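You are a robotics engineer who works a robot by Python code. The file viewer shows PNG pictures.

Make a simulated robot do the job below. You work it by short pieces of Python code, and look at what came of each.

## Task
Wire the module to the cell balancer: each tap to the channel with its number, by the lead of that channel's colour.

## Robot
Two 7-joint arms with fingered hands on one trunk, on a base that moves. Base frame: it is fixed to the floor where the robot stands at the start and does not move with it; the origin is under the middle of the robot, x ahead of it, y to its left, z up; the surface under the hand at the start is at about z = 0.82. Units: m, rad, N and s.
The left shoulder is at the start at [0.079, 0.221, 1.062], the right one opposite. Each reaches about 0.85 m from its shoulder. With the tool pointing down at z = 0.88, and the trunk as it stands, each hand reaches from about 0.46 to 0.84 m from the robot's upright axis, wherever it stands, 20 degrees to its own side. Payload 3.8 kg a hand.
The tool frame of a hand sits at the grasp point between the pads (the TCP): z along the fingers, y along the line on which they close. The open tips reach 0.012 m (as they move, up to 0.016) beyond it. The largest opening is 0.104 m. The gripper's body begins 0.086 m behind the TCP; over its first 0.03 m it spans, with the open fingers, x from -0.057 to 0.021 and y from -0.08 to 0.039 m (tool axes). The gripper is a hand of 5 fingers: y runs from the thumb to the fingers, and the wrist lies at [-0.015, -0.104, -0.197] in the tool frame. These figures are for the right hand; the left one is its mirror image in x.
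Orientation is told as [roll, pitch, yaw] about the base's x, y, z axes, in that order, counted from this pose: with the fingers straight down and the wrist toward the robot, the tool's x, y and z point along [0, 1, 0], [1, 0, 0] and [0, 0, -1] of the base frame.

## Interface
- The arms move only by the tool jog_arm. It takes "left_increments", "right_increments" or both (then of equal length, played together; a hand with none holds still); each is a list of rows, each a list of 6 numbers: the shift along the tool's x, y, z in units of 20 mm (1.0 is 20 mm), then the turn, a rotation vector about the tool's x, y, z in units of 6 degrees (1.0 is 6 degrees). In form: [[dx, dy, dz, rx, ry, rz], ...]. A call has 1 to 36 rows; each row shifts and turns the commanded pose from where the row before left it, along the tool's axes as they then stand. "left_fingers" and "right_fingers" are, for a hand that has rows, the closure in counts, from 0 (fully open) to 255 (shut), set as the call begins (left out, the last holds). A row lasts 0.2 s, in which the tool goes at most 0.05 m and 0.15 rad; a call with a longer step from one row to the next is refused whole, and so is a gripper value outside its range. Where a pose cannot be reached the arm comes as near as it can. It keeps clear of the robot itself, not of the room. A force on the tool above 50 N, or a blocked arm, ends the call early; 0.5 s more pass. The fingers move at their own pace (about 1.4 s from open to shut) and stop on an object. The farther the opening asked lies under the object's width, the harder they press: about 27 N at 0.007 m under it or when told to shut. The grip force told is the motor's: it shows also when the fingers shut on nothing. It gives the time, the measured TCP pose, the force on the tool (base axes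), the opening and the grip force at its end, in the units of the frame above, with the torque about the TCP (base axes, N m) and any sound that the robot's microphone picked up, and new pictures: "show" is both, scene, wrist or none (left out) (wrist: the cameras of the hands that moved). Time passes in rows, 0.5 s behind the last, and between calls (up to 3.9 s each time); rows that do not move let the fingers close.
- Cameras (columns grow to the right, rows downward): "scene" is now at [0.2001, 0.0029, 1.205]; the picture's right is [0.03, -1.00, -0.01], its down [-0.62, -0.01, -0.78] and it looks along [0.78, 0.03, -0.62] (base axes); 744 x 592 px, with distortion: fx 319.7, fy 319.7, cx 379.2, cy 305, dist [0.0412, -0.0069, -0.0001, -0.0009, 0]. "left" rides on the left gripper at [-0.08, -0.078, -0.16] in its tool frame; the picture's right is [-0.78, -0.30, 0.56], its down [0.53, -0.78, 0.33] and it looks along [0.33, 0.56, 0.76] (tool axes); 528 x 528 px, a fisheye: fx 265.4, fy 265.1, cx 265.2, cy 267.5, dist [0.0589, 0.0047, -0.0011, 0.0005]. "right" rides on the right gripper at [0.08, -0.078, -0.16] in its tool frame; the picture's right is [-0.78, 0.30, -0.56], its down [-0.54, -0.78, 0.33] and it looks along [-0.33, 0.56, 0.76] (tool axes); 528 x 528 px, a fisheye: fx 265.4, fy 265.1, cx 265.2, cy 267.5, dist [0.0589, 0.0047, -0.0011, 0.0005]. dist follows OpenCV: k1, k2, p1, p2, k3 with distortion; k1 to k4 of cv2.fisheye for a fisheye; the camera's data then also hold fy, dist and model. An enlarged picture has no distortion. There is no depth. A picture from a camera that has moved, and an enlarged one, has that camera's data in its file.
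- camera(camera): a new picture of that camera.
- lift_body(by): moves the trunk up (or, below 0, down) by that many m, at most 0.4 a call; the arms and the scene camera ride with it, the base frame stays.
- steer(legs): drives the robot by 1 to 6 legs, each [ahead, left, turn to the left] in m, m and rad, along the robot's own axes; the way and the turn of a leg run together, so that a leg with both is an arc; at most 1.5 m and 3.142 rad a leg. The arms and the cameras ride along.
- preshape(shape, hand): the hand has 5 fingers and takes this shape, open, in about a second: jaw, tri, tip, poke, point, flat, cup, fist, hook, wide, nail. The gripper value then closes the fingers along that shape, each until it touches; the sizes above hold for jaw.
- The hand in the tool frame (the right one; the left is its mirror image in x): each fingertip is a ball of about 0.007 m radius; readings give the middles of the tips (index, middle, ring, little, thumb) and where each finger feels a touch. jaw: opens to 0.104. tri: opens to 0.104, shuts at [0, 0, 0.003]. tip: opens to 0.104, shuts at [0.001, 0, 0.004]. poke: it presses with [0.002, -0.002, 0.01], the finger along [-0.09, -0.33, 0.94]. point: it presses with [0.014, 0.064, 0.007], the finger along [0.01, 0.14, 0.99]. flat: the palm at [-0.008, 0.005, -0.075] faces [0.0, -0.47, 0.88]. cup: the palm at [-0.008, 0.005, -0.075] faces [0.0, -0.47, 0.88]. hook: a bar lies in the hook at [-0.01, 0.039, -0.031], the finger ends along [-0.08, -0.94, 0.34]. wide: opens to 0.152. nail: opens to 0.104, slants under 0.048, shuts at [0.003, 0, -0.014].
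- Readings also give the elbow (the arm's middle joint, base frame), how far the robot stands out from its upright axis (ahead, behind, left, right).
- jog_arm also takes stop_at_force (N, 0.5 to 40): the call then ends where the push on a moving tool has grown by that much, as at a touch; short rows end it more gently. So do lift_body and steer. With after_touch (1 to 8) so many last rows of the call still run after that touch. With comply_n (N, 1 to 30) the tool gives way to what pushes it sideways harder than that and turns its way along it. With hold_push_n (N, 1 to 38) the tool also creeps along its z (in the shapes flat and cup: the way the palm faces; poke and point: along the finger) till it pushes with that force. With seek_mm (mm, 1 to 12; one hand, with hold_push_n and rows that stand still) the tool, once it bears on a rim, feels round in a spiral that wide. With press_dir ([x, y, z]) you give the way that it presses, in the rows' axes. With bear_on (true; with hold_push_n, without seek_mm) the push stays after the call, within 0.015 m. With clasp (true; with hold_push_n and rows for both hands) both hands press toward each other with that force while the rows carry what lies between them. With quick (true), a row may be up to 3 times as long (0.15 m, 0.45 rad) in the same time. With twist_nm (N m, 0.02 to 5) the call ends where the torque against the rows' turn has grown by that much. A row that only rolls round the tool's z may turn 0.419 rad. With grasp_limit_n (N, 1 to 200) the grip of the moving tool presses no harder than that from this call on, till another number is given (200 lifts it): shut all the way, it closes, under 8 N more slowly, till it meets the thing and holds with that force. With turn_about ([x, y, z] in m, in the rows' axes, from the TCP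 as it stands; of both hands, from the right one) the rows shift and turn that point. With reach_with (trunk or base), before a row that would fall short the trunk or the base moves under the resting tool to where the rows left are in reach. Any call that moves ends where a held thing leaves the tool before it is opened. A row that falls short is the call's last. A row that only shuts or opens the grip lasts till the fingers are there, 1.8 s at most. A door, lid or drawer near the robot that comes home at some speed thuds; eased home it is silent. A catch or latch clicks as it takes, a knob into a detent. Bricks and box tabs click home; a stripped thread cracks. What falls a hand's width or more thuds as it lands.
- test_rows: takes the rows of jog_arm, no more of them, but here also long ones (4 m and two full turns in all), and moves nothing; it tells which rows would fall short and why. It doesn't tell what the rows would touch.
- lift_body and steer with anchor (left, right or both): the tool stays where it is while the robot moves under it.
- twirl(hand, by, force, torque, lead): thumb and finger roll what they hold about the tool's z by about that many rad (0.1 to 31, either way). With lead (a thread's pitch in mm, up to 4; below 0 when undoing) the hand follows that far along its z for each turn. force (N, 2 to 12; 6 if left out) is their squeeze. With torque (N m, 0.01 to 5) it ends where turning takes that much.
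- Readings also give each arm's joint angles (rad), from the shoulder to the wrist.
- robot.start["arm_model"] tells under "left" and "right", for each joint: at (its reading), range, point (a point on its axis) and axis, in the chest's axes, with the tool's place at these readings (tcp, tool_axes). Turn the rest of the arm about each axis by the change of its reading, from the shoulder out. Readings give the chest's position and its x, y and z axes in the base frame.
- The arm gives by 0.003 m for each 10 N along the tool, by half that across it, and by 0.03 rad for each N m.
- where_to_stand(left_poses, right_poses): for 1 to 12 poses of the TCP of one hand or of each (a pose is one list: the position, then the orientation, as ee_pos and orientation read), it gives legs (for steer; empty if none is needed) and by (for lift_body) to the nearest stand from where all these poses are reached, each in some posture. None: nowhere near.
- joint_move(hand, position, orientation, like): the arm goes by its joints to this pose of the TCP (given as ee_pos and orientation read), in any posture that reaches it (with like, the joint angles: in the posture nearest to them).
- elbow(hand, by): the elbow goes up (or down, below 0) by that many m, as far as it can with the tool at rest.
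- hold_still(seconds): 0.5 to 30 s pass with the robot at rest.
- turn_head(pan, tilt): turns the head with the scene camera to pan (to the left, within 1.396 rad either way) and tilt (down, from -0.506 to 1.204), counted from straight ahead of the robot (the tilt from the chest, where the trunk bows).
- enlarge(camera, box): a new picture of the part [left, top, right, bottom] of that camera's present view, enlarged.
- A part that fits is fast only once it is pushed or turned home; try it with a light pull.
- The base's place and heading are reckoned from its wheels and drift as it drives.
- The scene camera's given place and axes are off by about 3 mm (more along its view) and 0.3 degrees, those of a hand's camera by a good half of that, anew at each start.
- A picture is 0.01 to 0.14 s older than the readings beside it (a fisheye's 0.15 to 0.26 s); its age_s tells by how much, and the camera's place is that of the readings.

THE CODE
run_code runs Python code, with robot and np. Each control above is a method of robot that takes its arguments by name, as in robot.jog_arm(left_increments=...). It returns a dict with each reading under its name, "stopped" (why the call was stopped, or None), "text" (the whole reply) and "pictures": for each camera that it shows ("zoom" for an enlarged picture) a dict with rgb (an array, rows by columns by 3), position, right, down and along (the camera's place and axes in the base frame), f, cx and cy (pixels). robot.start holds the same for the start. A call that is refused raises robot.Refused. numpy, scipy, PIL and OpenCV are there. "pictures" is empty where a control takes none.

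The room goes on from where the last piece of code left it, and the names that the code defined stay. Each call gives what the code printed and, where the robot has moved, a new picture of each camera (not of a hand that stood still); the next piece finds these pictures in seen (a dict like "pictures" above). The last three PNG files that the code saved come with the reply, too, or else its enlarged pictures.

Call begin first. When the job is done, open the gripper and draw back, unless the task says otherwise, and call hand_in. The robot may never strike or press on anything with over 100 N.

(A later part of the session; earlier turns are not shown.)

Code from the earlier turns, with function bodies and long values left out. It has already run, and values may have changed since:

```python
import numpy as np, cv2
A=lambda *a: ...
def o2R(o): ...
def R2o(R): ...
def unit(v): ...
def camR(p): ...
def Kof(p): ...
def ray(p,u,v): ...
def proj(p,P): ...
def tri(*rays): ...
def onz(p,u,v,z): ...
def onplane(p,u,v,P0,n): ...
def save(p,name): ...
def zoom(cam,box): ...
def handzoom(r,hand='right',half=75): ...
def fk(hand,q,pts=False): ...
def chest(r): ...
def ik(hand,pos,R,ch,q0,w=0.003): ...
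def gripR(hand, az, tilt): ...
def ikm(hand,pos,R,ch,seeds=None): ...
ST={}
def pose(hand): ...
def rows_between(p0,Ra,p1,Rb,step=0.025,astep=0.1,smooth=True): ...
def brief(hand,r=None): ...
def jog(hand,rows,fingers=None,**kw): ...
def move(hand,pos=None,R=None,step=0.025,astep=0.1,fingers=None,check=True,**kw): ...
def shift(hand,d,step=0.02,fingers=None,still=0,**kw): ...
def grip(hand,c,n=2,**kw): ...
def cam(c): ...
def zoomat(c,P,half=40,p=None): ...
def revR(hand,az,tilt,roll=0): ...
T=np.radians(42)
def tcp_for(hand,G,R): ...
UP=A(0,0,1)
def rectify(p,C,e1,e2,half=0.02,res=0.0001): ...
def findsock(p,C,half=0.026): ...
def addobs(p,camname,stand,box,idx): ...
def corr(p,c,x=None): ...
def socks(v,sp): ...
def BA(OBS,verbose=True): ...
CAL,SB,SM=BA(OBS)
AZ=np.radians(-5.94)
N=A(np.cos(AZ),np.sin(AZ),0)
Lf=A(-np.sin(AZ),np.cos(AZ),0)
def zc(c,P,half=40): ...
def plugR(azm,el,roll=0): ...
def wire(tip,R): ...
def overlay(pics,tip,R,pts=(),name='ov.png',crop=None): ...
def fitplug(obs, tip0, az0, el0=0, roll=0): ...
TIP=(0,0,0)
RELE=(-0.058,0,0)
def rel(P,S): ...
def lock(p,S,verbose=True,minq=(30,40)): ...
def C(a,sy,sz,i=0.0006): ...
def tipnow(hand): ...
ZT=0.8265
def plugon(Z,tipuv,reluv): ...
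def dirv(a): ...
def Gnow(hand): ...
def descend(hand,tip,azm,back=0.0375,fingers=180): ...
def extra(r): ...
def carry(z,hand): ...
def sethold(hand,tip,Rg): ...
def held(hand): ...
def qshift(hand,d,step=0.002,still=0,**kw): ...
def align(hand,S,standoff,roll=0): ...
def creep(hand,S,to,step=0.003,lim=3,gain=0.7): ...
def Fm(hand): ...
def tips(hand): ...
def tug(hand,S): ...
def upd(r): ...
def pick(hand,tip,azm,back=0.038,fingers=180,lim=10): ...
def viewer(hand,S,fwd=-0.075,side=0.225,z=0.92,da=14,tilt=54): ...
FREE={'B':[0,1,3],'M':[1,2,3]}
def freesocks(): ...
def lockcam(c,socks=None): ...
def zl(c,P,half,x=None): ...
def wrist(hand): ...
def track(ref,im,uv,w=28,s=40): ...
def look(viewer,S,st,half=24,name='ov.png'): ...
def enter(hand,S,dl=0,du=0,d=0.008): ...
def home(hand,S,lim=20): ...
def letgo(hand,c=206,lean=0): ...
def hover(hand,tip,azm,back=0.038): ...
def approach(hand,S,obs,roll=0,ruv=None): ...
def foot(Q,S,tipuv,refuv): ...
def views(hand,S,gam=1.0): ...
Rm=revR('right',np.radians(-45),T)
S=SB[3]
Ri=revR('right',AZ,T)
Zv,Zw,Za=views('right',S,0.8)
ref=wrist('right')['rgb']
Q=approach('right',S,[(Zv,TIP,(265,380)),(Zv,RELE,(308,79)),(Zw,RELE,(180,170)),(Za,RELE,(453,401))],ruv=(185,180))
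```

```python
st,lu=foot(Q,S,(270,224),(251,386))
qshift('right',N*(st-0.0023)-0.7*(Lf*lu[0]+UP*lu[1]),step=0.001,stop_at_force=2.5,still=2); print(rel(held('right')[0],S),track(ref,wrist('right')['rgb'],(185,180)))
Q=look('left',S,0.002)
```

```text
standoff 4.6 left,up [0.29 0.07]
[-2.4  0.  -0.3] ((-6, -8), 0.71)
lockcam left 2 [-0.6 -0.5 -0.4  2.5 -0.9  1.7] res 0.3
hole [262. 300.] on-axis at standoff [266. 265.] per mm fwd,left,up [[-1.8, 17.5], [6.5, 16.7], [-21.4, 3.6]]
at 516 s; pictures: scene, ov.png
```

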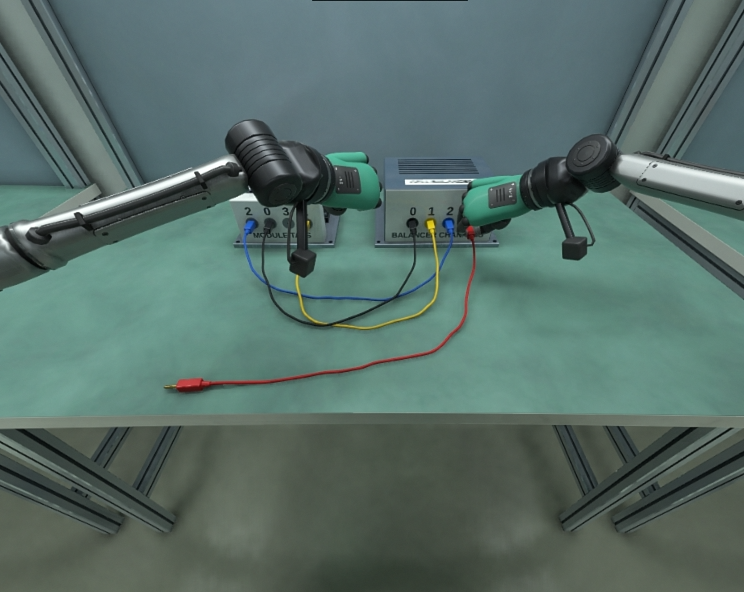

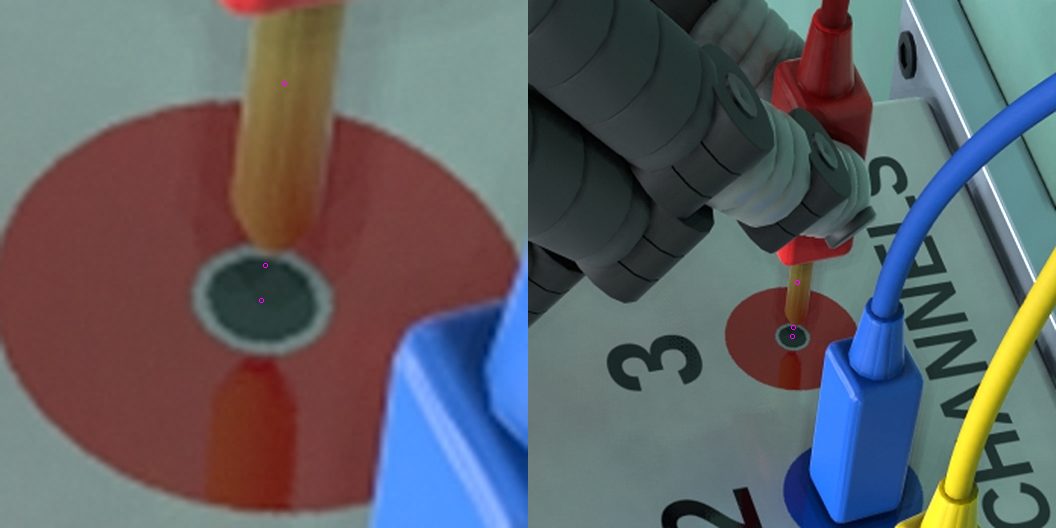

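```python
st,lu=foot(Q,S,(271,248),(258,352))
enter('right',S,0,0.0001,d=0.0085)
Q=look('left',S,0.0)
```

```text
standoff 3.0 left,up [ 0.02 -0.17]
[6.4 0.  0.8] [-1.9  0.5 -0.3] ([0.0012, 0.0092, 0.004], [0.0009, -0.0132, 0.0029], 8.6)
lockcam left 1 [-0.4 -0.3  0.4  1.1 -1.2  0.3] res 0.1
hole [261. 300.] on-axis at standoff [261. 300.] per mm fwd,left,up [[-1.9, 17.6], [6.5, 16.7], [-21.5, 3.6]]
at 519 s; pictures: scene, right, ov.png
```

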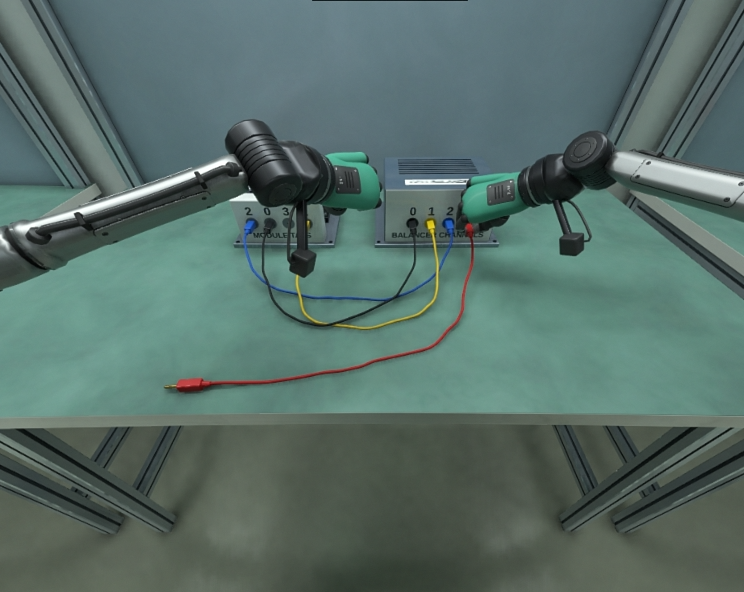

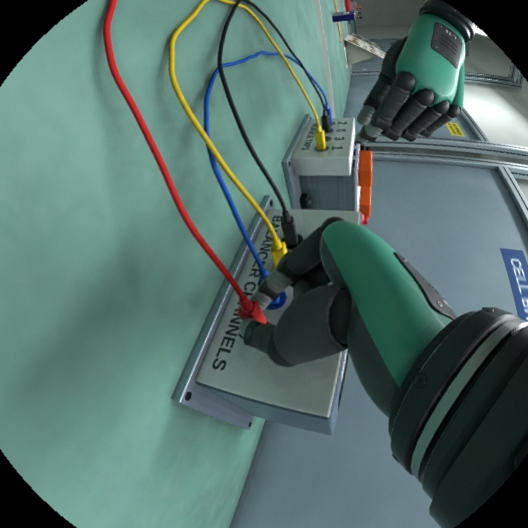

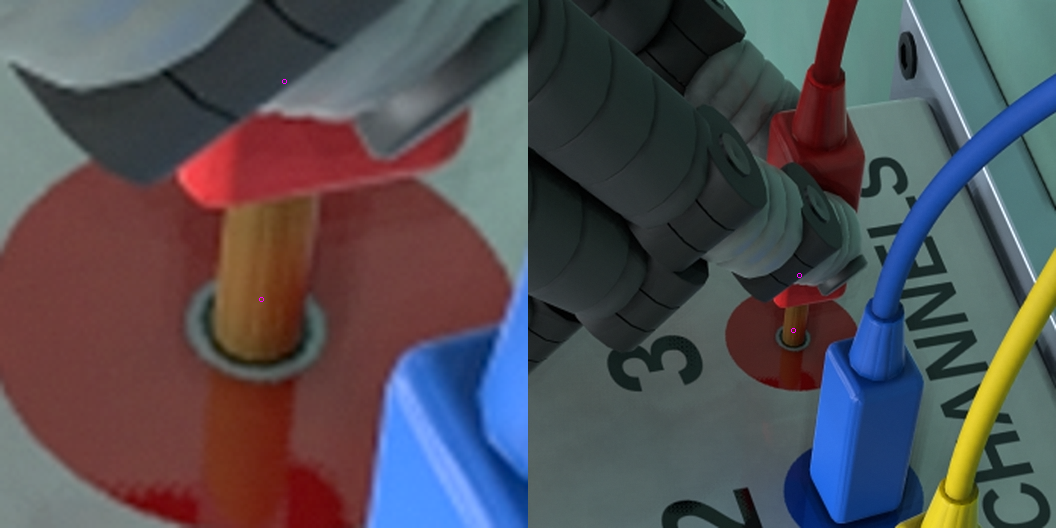

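```python
ok=home('right',S); print(ok)
if ok:
    tug('right',S); letgo('right',207,-0.1)
    FREE['B']=[]
    Zv=zl('left',S-N*0.015,26); Za=zl('scene',S-N*0.015,25)
    overlay([Zv,Za],S+N*0.018,plugR(AZ,0))
```

```text
[11.   0.1 -0.2] [-2.4  0.1  0.2] ([0.002, 0.0097, 0.0035], [0.0013, -0.0119, 0.0011], 19.9) [0, 4]
[12.8 -1.   0.5] [-2.5 -0.3  0.4] ([0.002, 0.0097, 0.0035], [0.0013, -0.0119, 0.0011], 20.1) [0, 4]
[13.5  0.1 -0.5] [-4.5 -0.2 -0.1] ([0.002, 0.0097, 0.0035], [0.0013, -0.0119, 0.0011], 19.8) [0, 4]
[13.1  1.8  0.9] [-6.8 -0.1  0.4] ([0.0005, 0.0085, 0.0042], [0.0018, -0.0121, 0.0028], 19.5) [0, 4]
[15.   0.  -0.3] [-8.5  0.  -0. ] ([0.0005, 0.0085, 0.0042], [0.0018, -0.0121, 0.0028], 20.4) [0, 4]
[16.6  0.7  0.3] [-9.8 -0.5 -0.3] ([0.0005, 0.0085, 0.0042], [0.0008, -0.0117, 0.0031], 20.1) [0, 4]
  >> heard: snap
[20.1  0.4 -0.1] [-8.7 -1.1 -0.2] ([0.0005, 0.0085, 0.0042], [0.0008, -0.0117, 0.0031], 20.0) [0, 4]
[20.2  0.2 -0.1] [-10.7  -0.9  -0.8] ([0.0005, 0.0085, 0.0042], [0.0008, -0.0117, 0.0031], 19.8) [0, 4]
True
pull [17.1 -0.5 -1.1] [ 2.2 -0.7 -1. ]
reseat [18.2  1.1  1. ] [-3.6 -0.7  0. ]
open 0.0195 ([0.0004, 0.016, 0.0043], [0.0002, -0.0181, 0.0025], 0.1) [-0.8 -0.6  0.4] [[0.0017, 0.0304, -0.0138], None, None, None, None]
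[0.3, 0.2, -0.5] None
lockcam left 1 [-0.4 -0.3  0.4  1.1 -1.1  0.3] res 0.1
lockcam scene none
at 548 s; pictures: scene, right, ov.png
```

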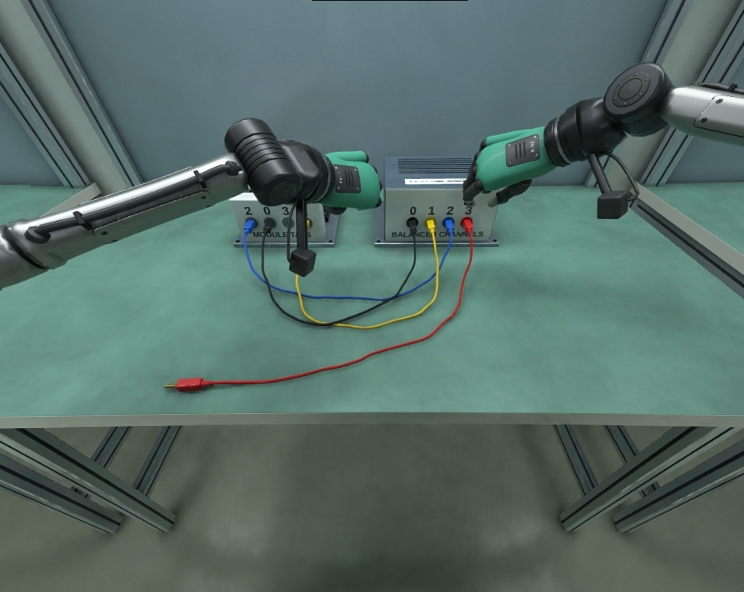

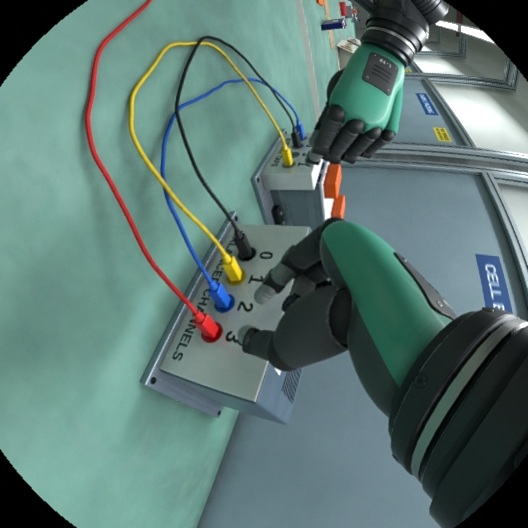

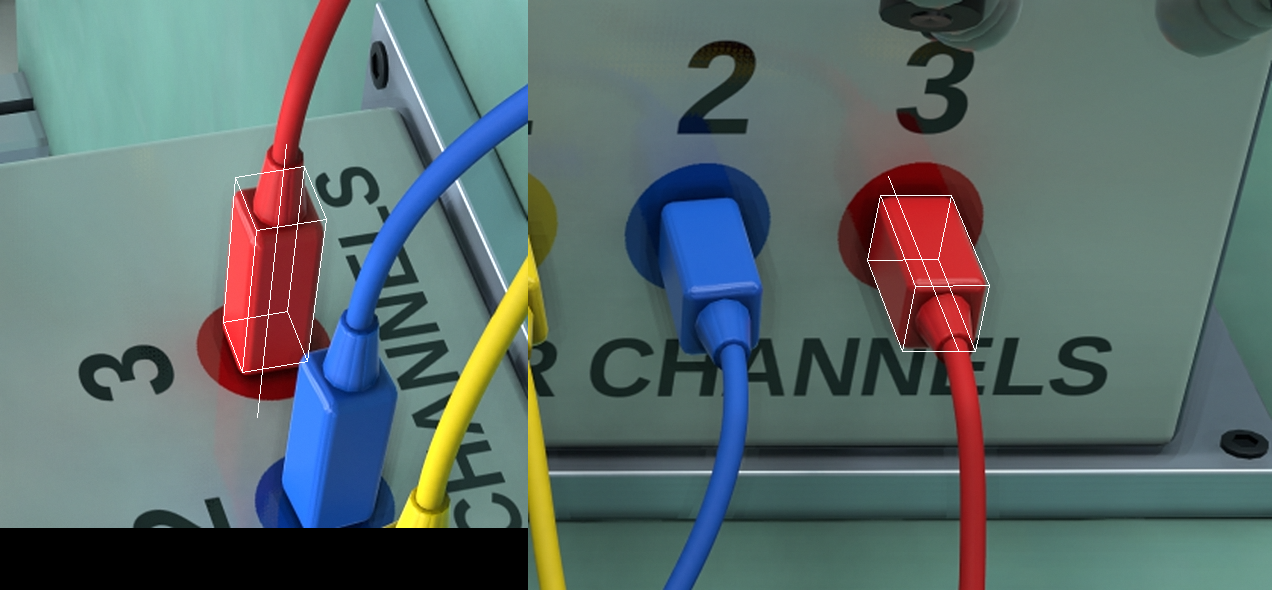

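```python
move('left',[0.74,0.03,0.99],revR('left',np.radians(35),T),fingers=180); upd(robot.hold_still(seconds=0.5))
p=corr(cam('scene'),'scene'); P=onz(p,190,385,ZT); print(P)
Za=zl('scene',P,28); save(Za,'a.png')
```

```text
moved left [0.7398 0.0318 0.99  ] err mm [-0.2  1.8  0. ] deg [-0.3  0.2  0.1] F [0.6, -0.7, 0.1] 
[0.5601 0.1396 0.8265]
lockcam scene 1 [-0.  -0.  -0.   0.1 -0.1 -0. ] res 0.0
at 551 s; pictures: scene, left, a.png
```

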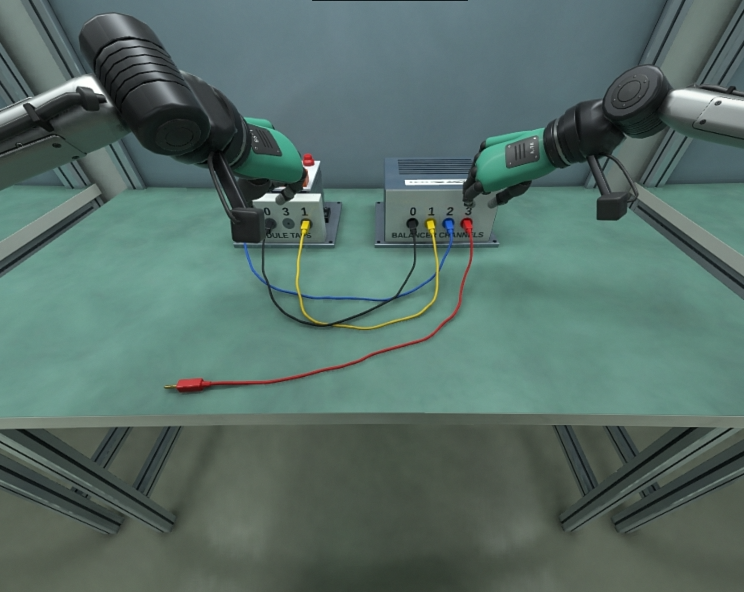

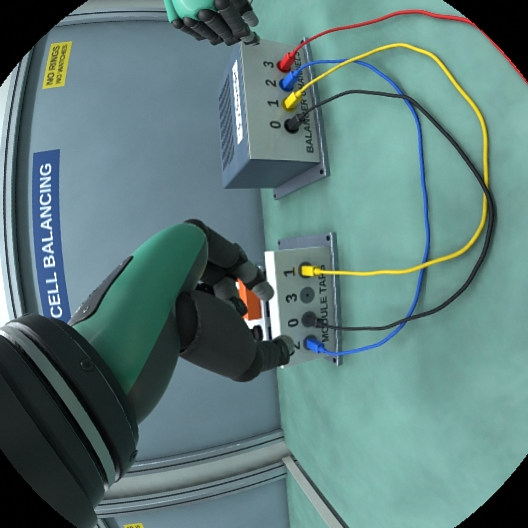

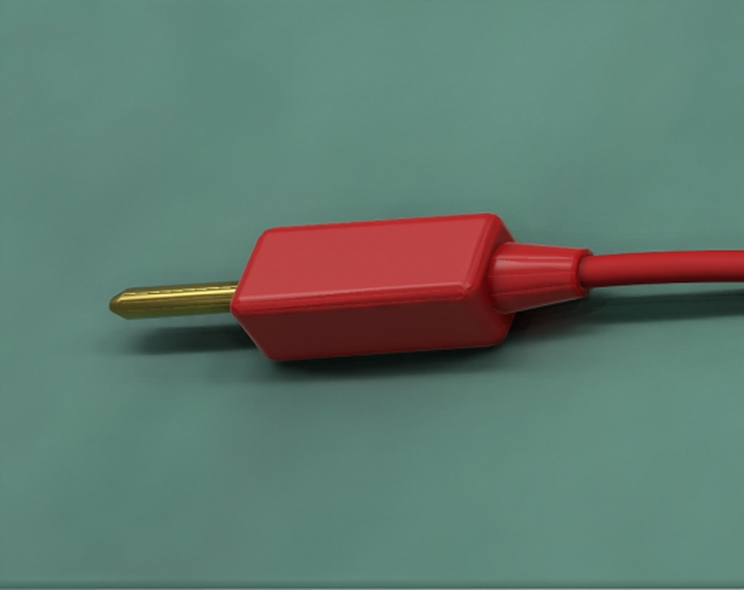

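```python
tip,azm=plugon(Za,(109,305),(583,273))
Rp=revR('left',azm,T); G=tip-dirv(azm)*0.0395
move('left',[0.62,0.12,0.95],Rp)
move('left',tcp_for('left',G+UP*0.07,Rp),Rp)
move('left',tcp_for('left',G+UP*0.025,Rp),Rp,step=0.012); upd(robot.hold_still(seconds=1)); print(ST['left_joint angles'])
Zw=zc('left',G,45); Za2=zc('scene',G+UP*0.01,28); overlay([Zw,Za2],tip,plugR(azm,0))
```

```text
plug tip [0.5605 0.1719 0.8265] az 88.6 len 58.0
  moved left [0.6201 0.1176 0.9509] err mm [ 0.1 -2.4  0.9] deg [ 0.1 -0.1  0.1] F [-0.1, -0.2, -0.5] 
  moved left [0.5602 0.1307 0.8971] err mm [ 0.7  0.4 -2.3] deg [ 0.1 -0.1  0.1] F [0.0, -0.2, 0.4] 
  moved left [0.5586 0.131  0.8551] err mm [-0.9  0.7  0.7] deg [ 0.1 -0.1  0.1] F [0.4, -0.6, 0.4] 
[2.08, 0.859, -2.002, 2.365, 0.824, -1.92, 1.276]
at 559 s; pictures: scene, left, ov.png
```

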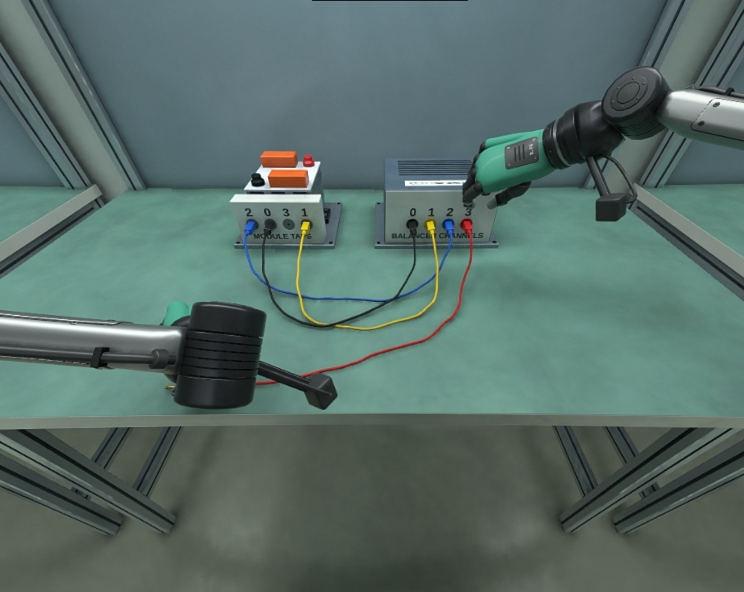

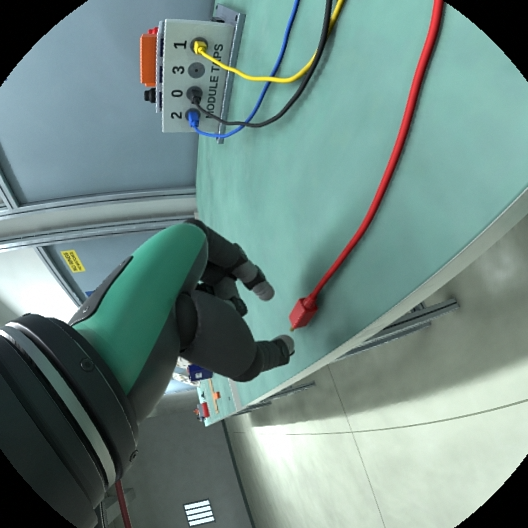

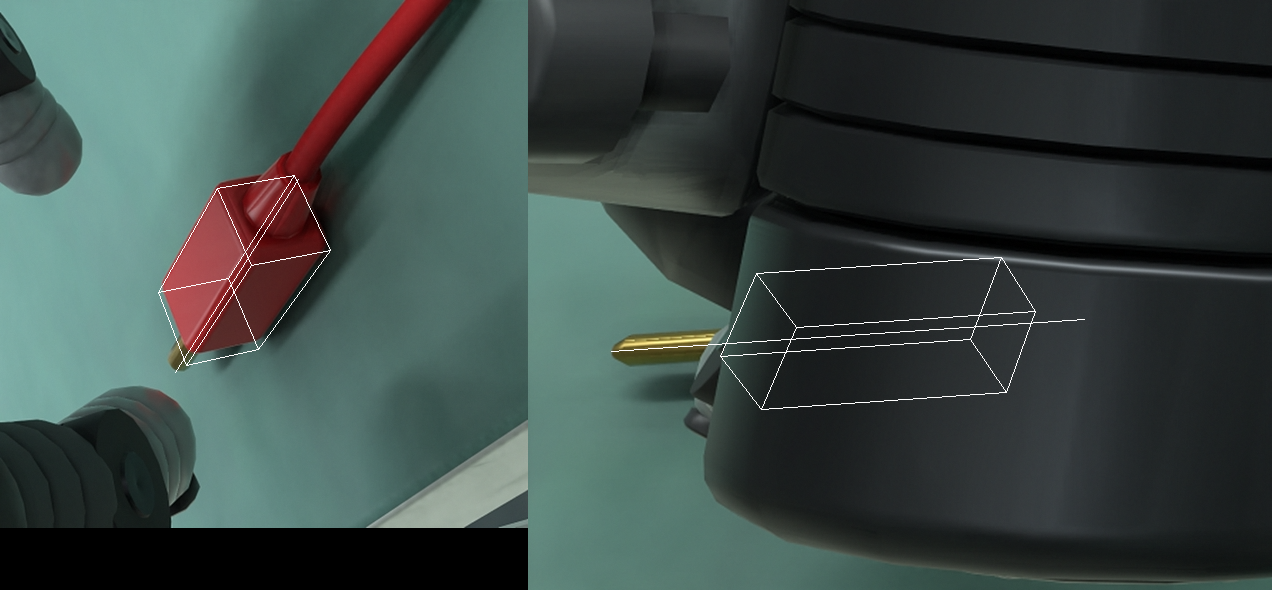

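```python
Zw,Zside=pick('left',tip,azm,lim=10,back=0.0395)
jog('left',[[0]*6]*2,255,grasp_limit_n=18); print(tips('left'))
```

```text
moved left [0.5597 0.1318 0.8434] err mm [ 0.2  1.5 -0. ] deg [ 0.1 -0.1  0.1] F [0.9, 0.4, -0.6] 
left pos [0.5606, 0.1302, 0.8393] o [0.735, -0.001, -0.024] F [0.1, -0.6, -0.5] T [-0.01, 0.02, 0.02] open 0.0297 grip 0.0 stop None
  >> stopped in row 7 (left hand): the force on the tool changed by as much as was asked; the commanded pose now lies on the row's line, as far along as the tool got | STOP stopped in row 7 (left hand): the force on the tool changed by as much as was asked; the commanded pose now lies on the row's line, as far along as the tool got
left pos [0.5594, 0.1295, 0.8315] o [0.735, -0.001, -0.024] F [0.0, 0.6, 0.3] T [0.02, 0.04, -0.01] open 0.0297 grip 0.1 stop stopped in row 7 (left hand): the force on the tool changed by as much as was asked; the commanded pose now lies on the row's line, as far along as the tool got
G off: along -0.8 left 0.1 z 0.8285611758949092
grip ([-0.0025, 0.0101, 0.004], [0.0, -0.0125, 0.0025], 9.7) 0.0078 [0.  0.2 0.8]
lifted ([-0.0018, 0.0101, 0.0039], [-0.0023, -0.0122, 0.003], 9.4) 0.007 [ 0.1  0.6 -0.2]
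([-0.0018, 0.0101, 0.0039], [-0.0025, -0.0104, 0.0032], 18.0)
at 569 s; pictures: scene, left, a.png, b.png
```

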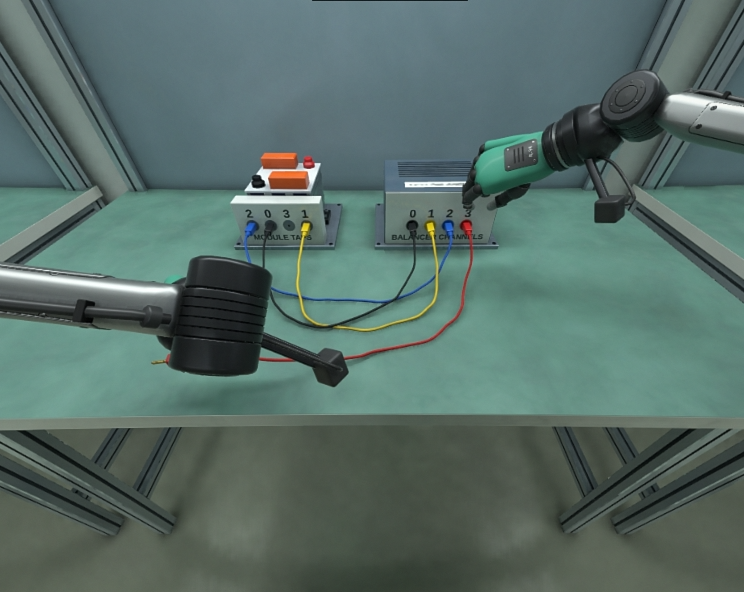

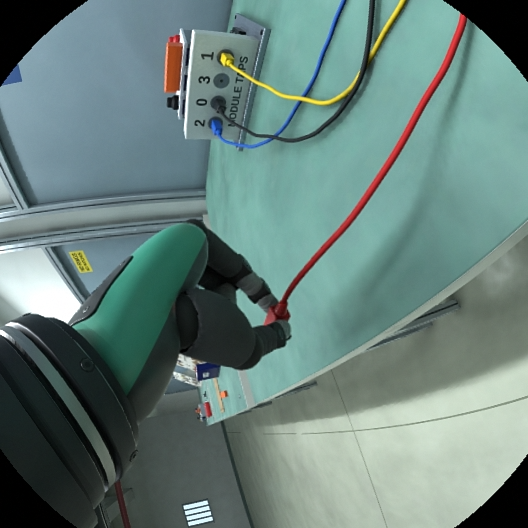

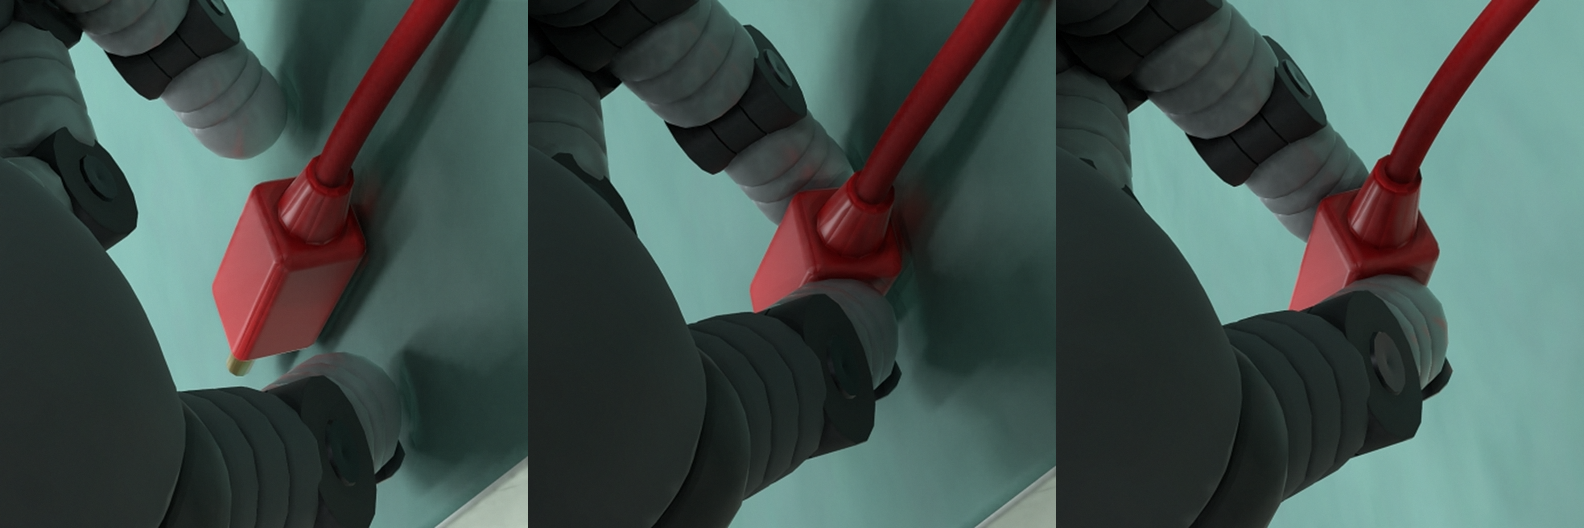

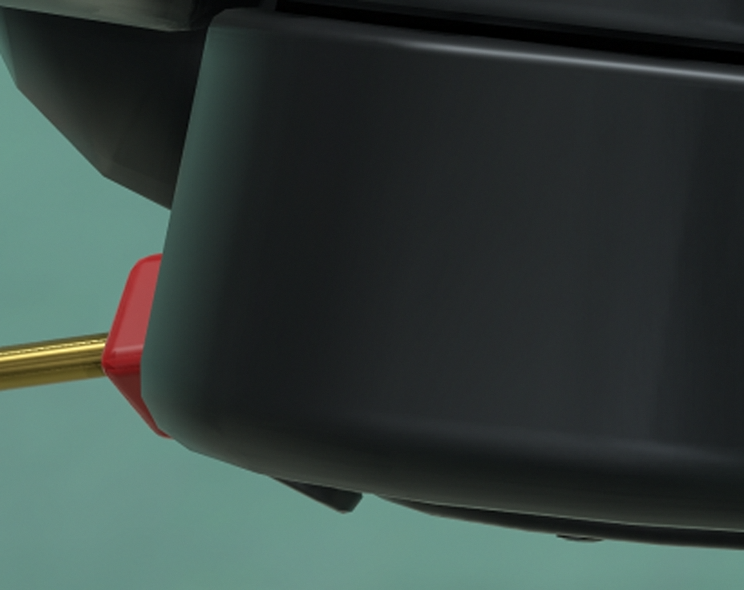

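```python
jog('left',[[0]*6]*3,255,grasp_limit_n=9); print(tips('left'))
S=SM[2]
Rm=revR('left',np.radians(55),T)
move('left',tcp_for('left',A(0.66,0.06,0.97),Rm),Rm,step=0.012,astep=0.07); print(tips('left'))
save(cam('scene'),'a.png')
Ri=revR('left',AZ,T,np.radians(6))
move('left',tcp_for('left',S-N*0.066+UP*0.05,Ri),Ri,step=0.012,astep=0.07); print(tips('left'))
save(wrist('left'),'b.png')
```

```text
([-0.001, 0.0103, 0.0053], [-0.0007, -0.0116, 0.0028], 9.4)
  moved left [0.6595 0.0577 0.9723] err mm [ 0.7 -0.6 -0.6] deg [ 0.2 -0.1  0. ] F [0.8, -0.1, -0.5] 
([-0.001, 0.0103, 0.0053], [-0.0007, -0.0116, 0.0028], 9.1)
  moved left [0.8239 0.0432 0.9285] err mm [-1.2 -0.8  0.3] deg [-0.3 -0.1 -0.1] F [0.1, 0.7, 0.0] 
([-0.001, 0.0103, 0.0053], [-0.0007, -0.0116, 0.0028], 8.8)
at 579 s; pictures: scene, left, a.png, b.png
```

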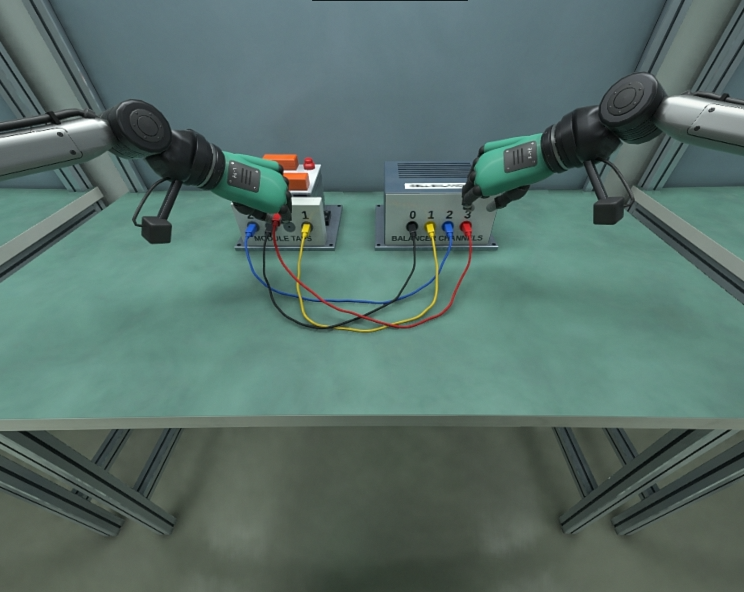

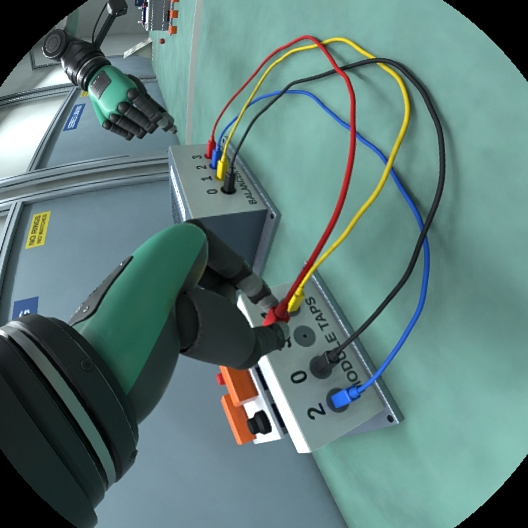

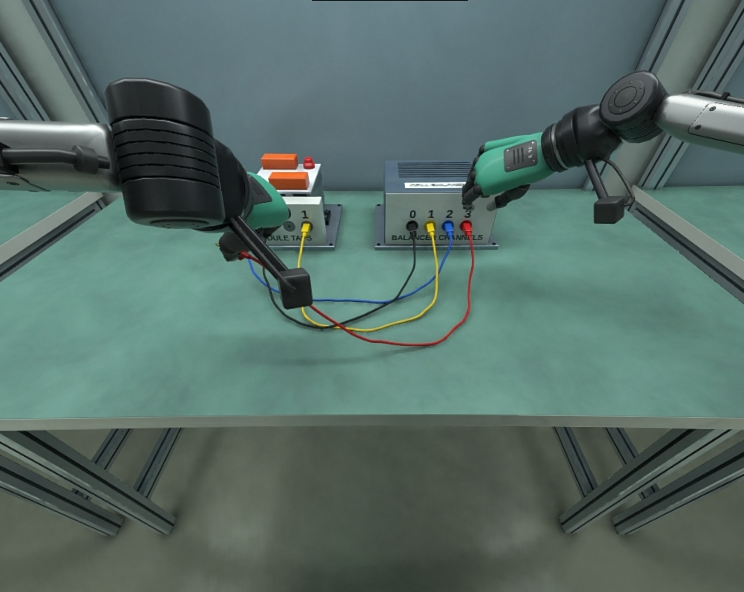

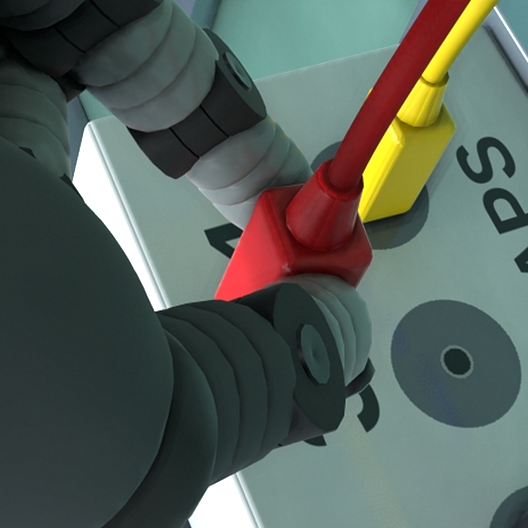

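```python
move('right',[0.77,-0.22,0.97],revR('right',AZ-np.radians(14),np.radians(54)))
viewer('right',S,z=0.945)
move('left',tcp_for('left',S-N*0.060+UP*0.003,Ri),Ri,step=0.008,stop_at_force=4); print(tips('left'))
upd(robot.hold_still(seconds=2))
Zv,Zw,Za=views('left',S,0.8); ref=wrist('left')['rgb']
```

```text
moved right [ 0.7699 -0.2198  0.9702] err mm [-0.1  0.2  0.2] deg [0.1 0.1 0.1] F [-0.6, -0.1, 0.1] 
  moved right [ 0.7951 -0.1808  0.9427] err mm [ 0.1 -2.1 -2.3] deg [0.  0.1 0.1] F [0.5, -0.1, -0.6] 
  moved left [0.831  0.045  0.8813] err mm [-0.1  1.6  0.1] deg [ 0.3  0.3 -0.1] F [0.1, 0.1, -0.2] 
([-0.0009, 0.0101, 0.0034], [0.0005, -0.0133, 0.0027], 9.2)
lockcam right 1 [-0.5 -0.2 -0.1  0.7 -1.3 -0.6] res 0.1
lockcam left none
lockcam scene none
at 587 s; pictures: scene, right, left, v.png, w.png, s.png
```

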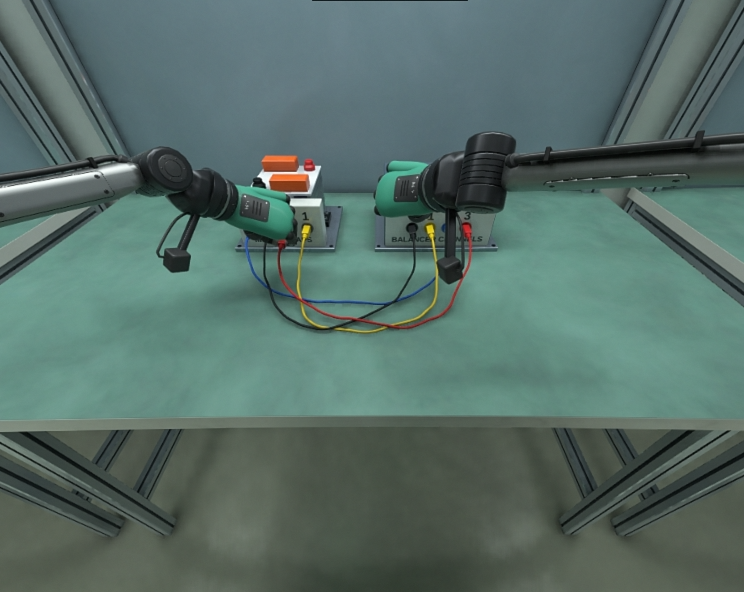

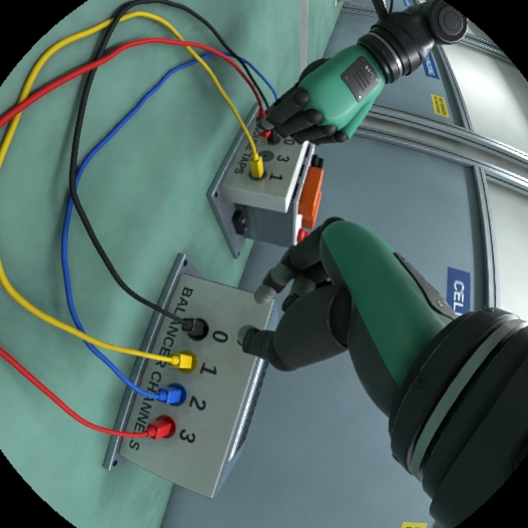

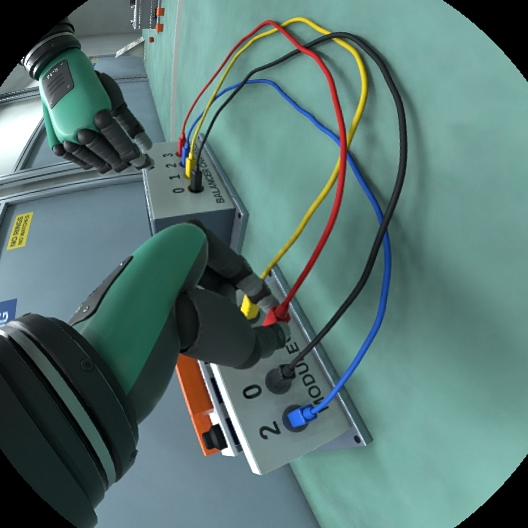

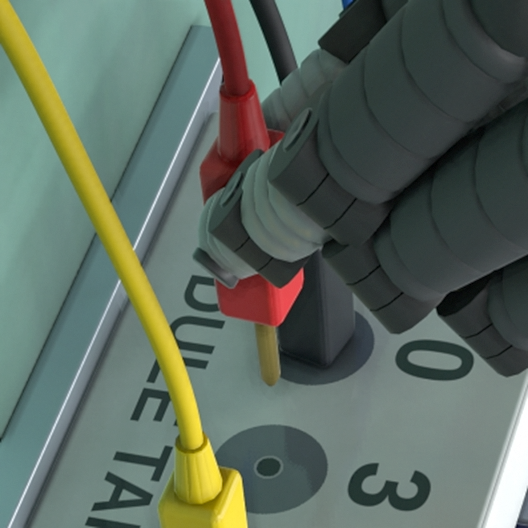

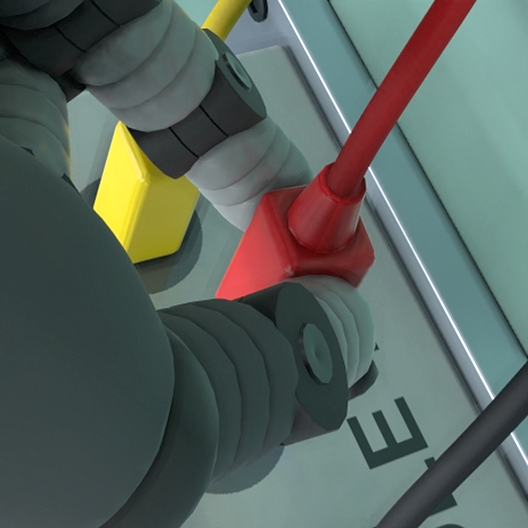

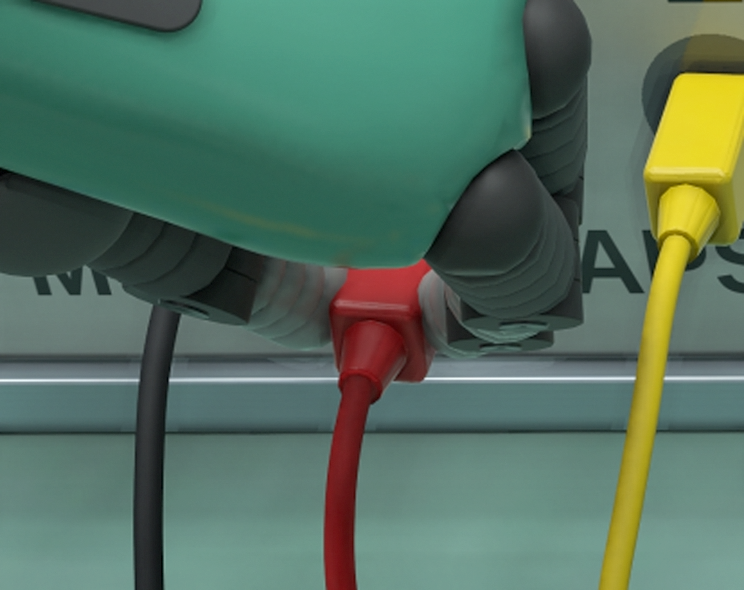

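```python
Q=approach('left',S,[(Zv,TIP,(272,385)),(Zv,RELE,(237,90)),(Zw,RELE,(345,184)),(Za,RELE,(359,388))],roll=np.radians(5),ruv=(340,195))
```

```text
fit tip [0.874  0.0409 0.8771] az -6.1 el 2.1 res [-0.  -0.  -3.6 -0.2 -1.8 -0.2 -1.9 -0.9]
[-19.2   1.6   1.8]
  moved left [0.8386 0.0421 0.8827] err mm [ 0.5 -0.4  1.5] deg [ 0.   0.  -0.1] F [-0.7, 0.4, -0.7] 
tip [-11.5  -0.4   1.5] axis off deg [-0.1 -0. ]
[-7.4 -1.4  1.2] ((0, 1), 0.92)
[-2.6 -0.9  1.2] ((0, 1), 0.9)
lockcam right 1 [-0.4 -0.2 -0.1  0.7 -1.2 -0.5] res 0.1
hole [270. 302.] on-axis at standoff [263. 232.] per mm fwd,left,up [[1.7, 17.5], [6.4, -16.4], [21.2, 3.5]]
at 590 s; pictures: scene, left, ov.png
```

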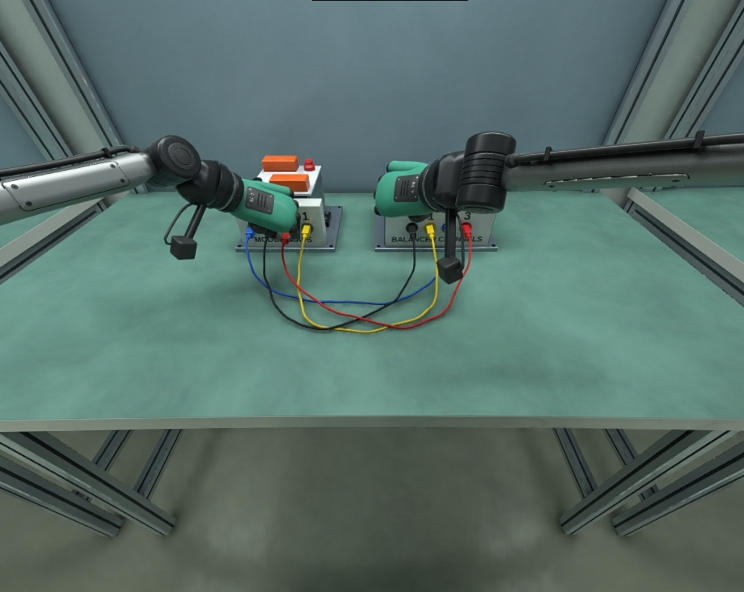

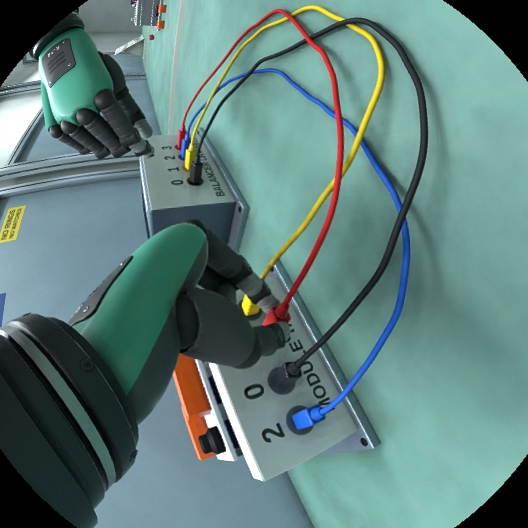

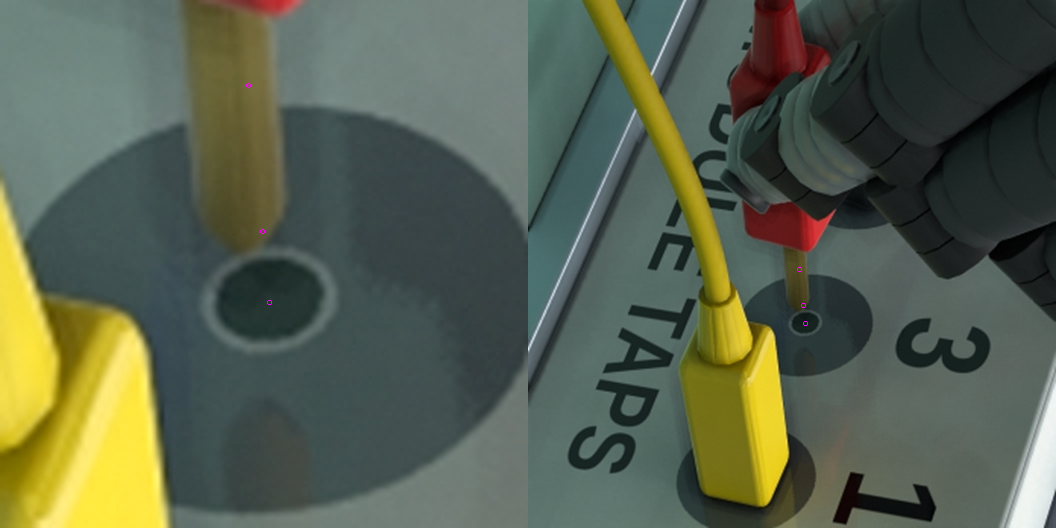

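```python
st,lu=foot(Q,S,(247,250),(265,402))
qshift('left',N*(st-0.0025)-0.85*(Lf*lu[0]+UP*lu[1]),step=0.001,stop_at_force=2.5,still=2); print(rel(held('left')[0],S),track(ref,wrist('left')['rgb'],(340,195)))
Q=look('right',S,0.002)
```

```text
standoff 4.4 left,up [-1.51 -0.28]
[-1.4 -0.1 -0.2] ((0, 1), 0.89)
lockcam right 1 [-0.5 -0.2 -0.1  0.7 -1.5 -0.6] res 0.1
hole [268. 302.] on-axis at standoff [264. 267.] per mm fwd,left,up [[1.7, 17.5], [6.4, -16.4], [21.2, 3.5]]
at 592 s; pictures: scene, ov.png
```

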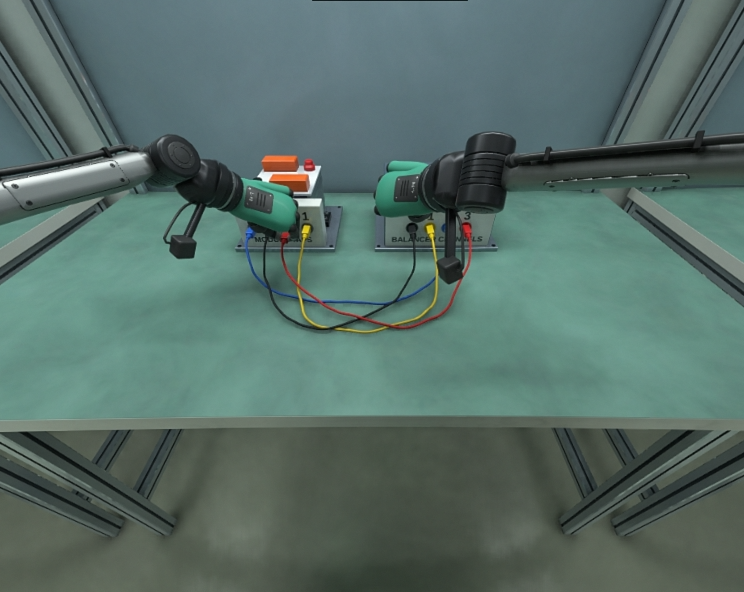

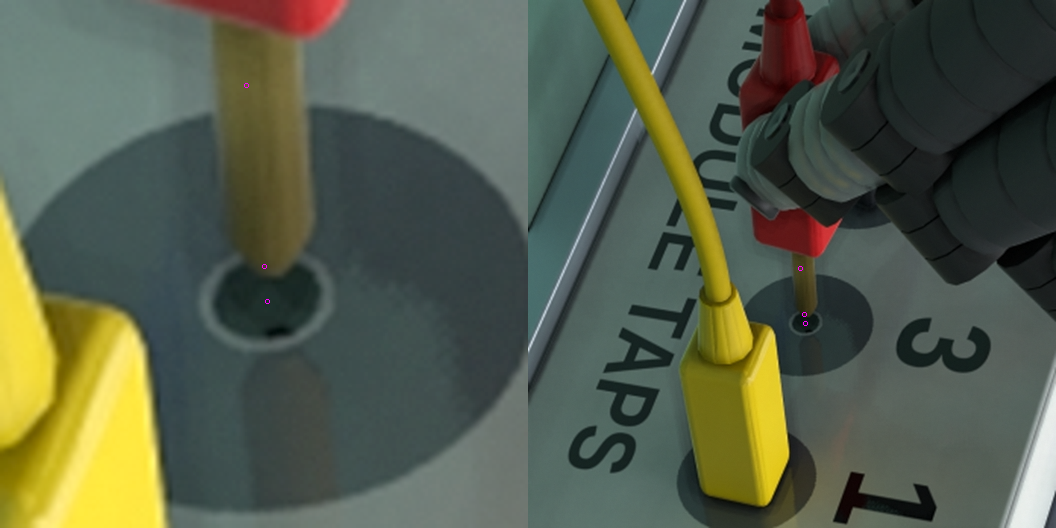

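```python
st,lu=foot(Q,S,(275,274),(280,333))
enter('left',S,0,-0.0003,d=0.007)
Q=look('right',S,0.0)
```

```text
standoff 1.7 left,up [0.01 0.48]
[ 5.7  0.7 -0.6] [-0.2  0.4 -0.2] ([-0.0009, 0.0101, 0.0034], [-0.0004, -0.0118, 0.0026], 9.0)
lockcam right none
hole [267. 300.] on-axis at standoff [267. 300.] per mm fwd,left,up [[1.7, 17.5], [6.4, -16.4], [21.2, 3.5]]
at 595 s; pictures: scene, left, ov.png
```

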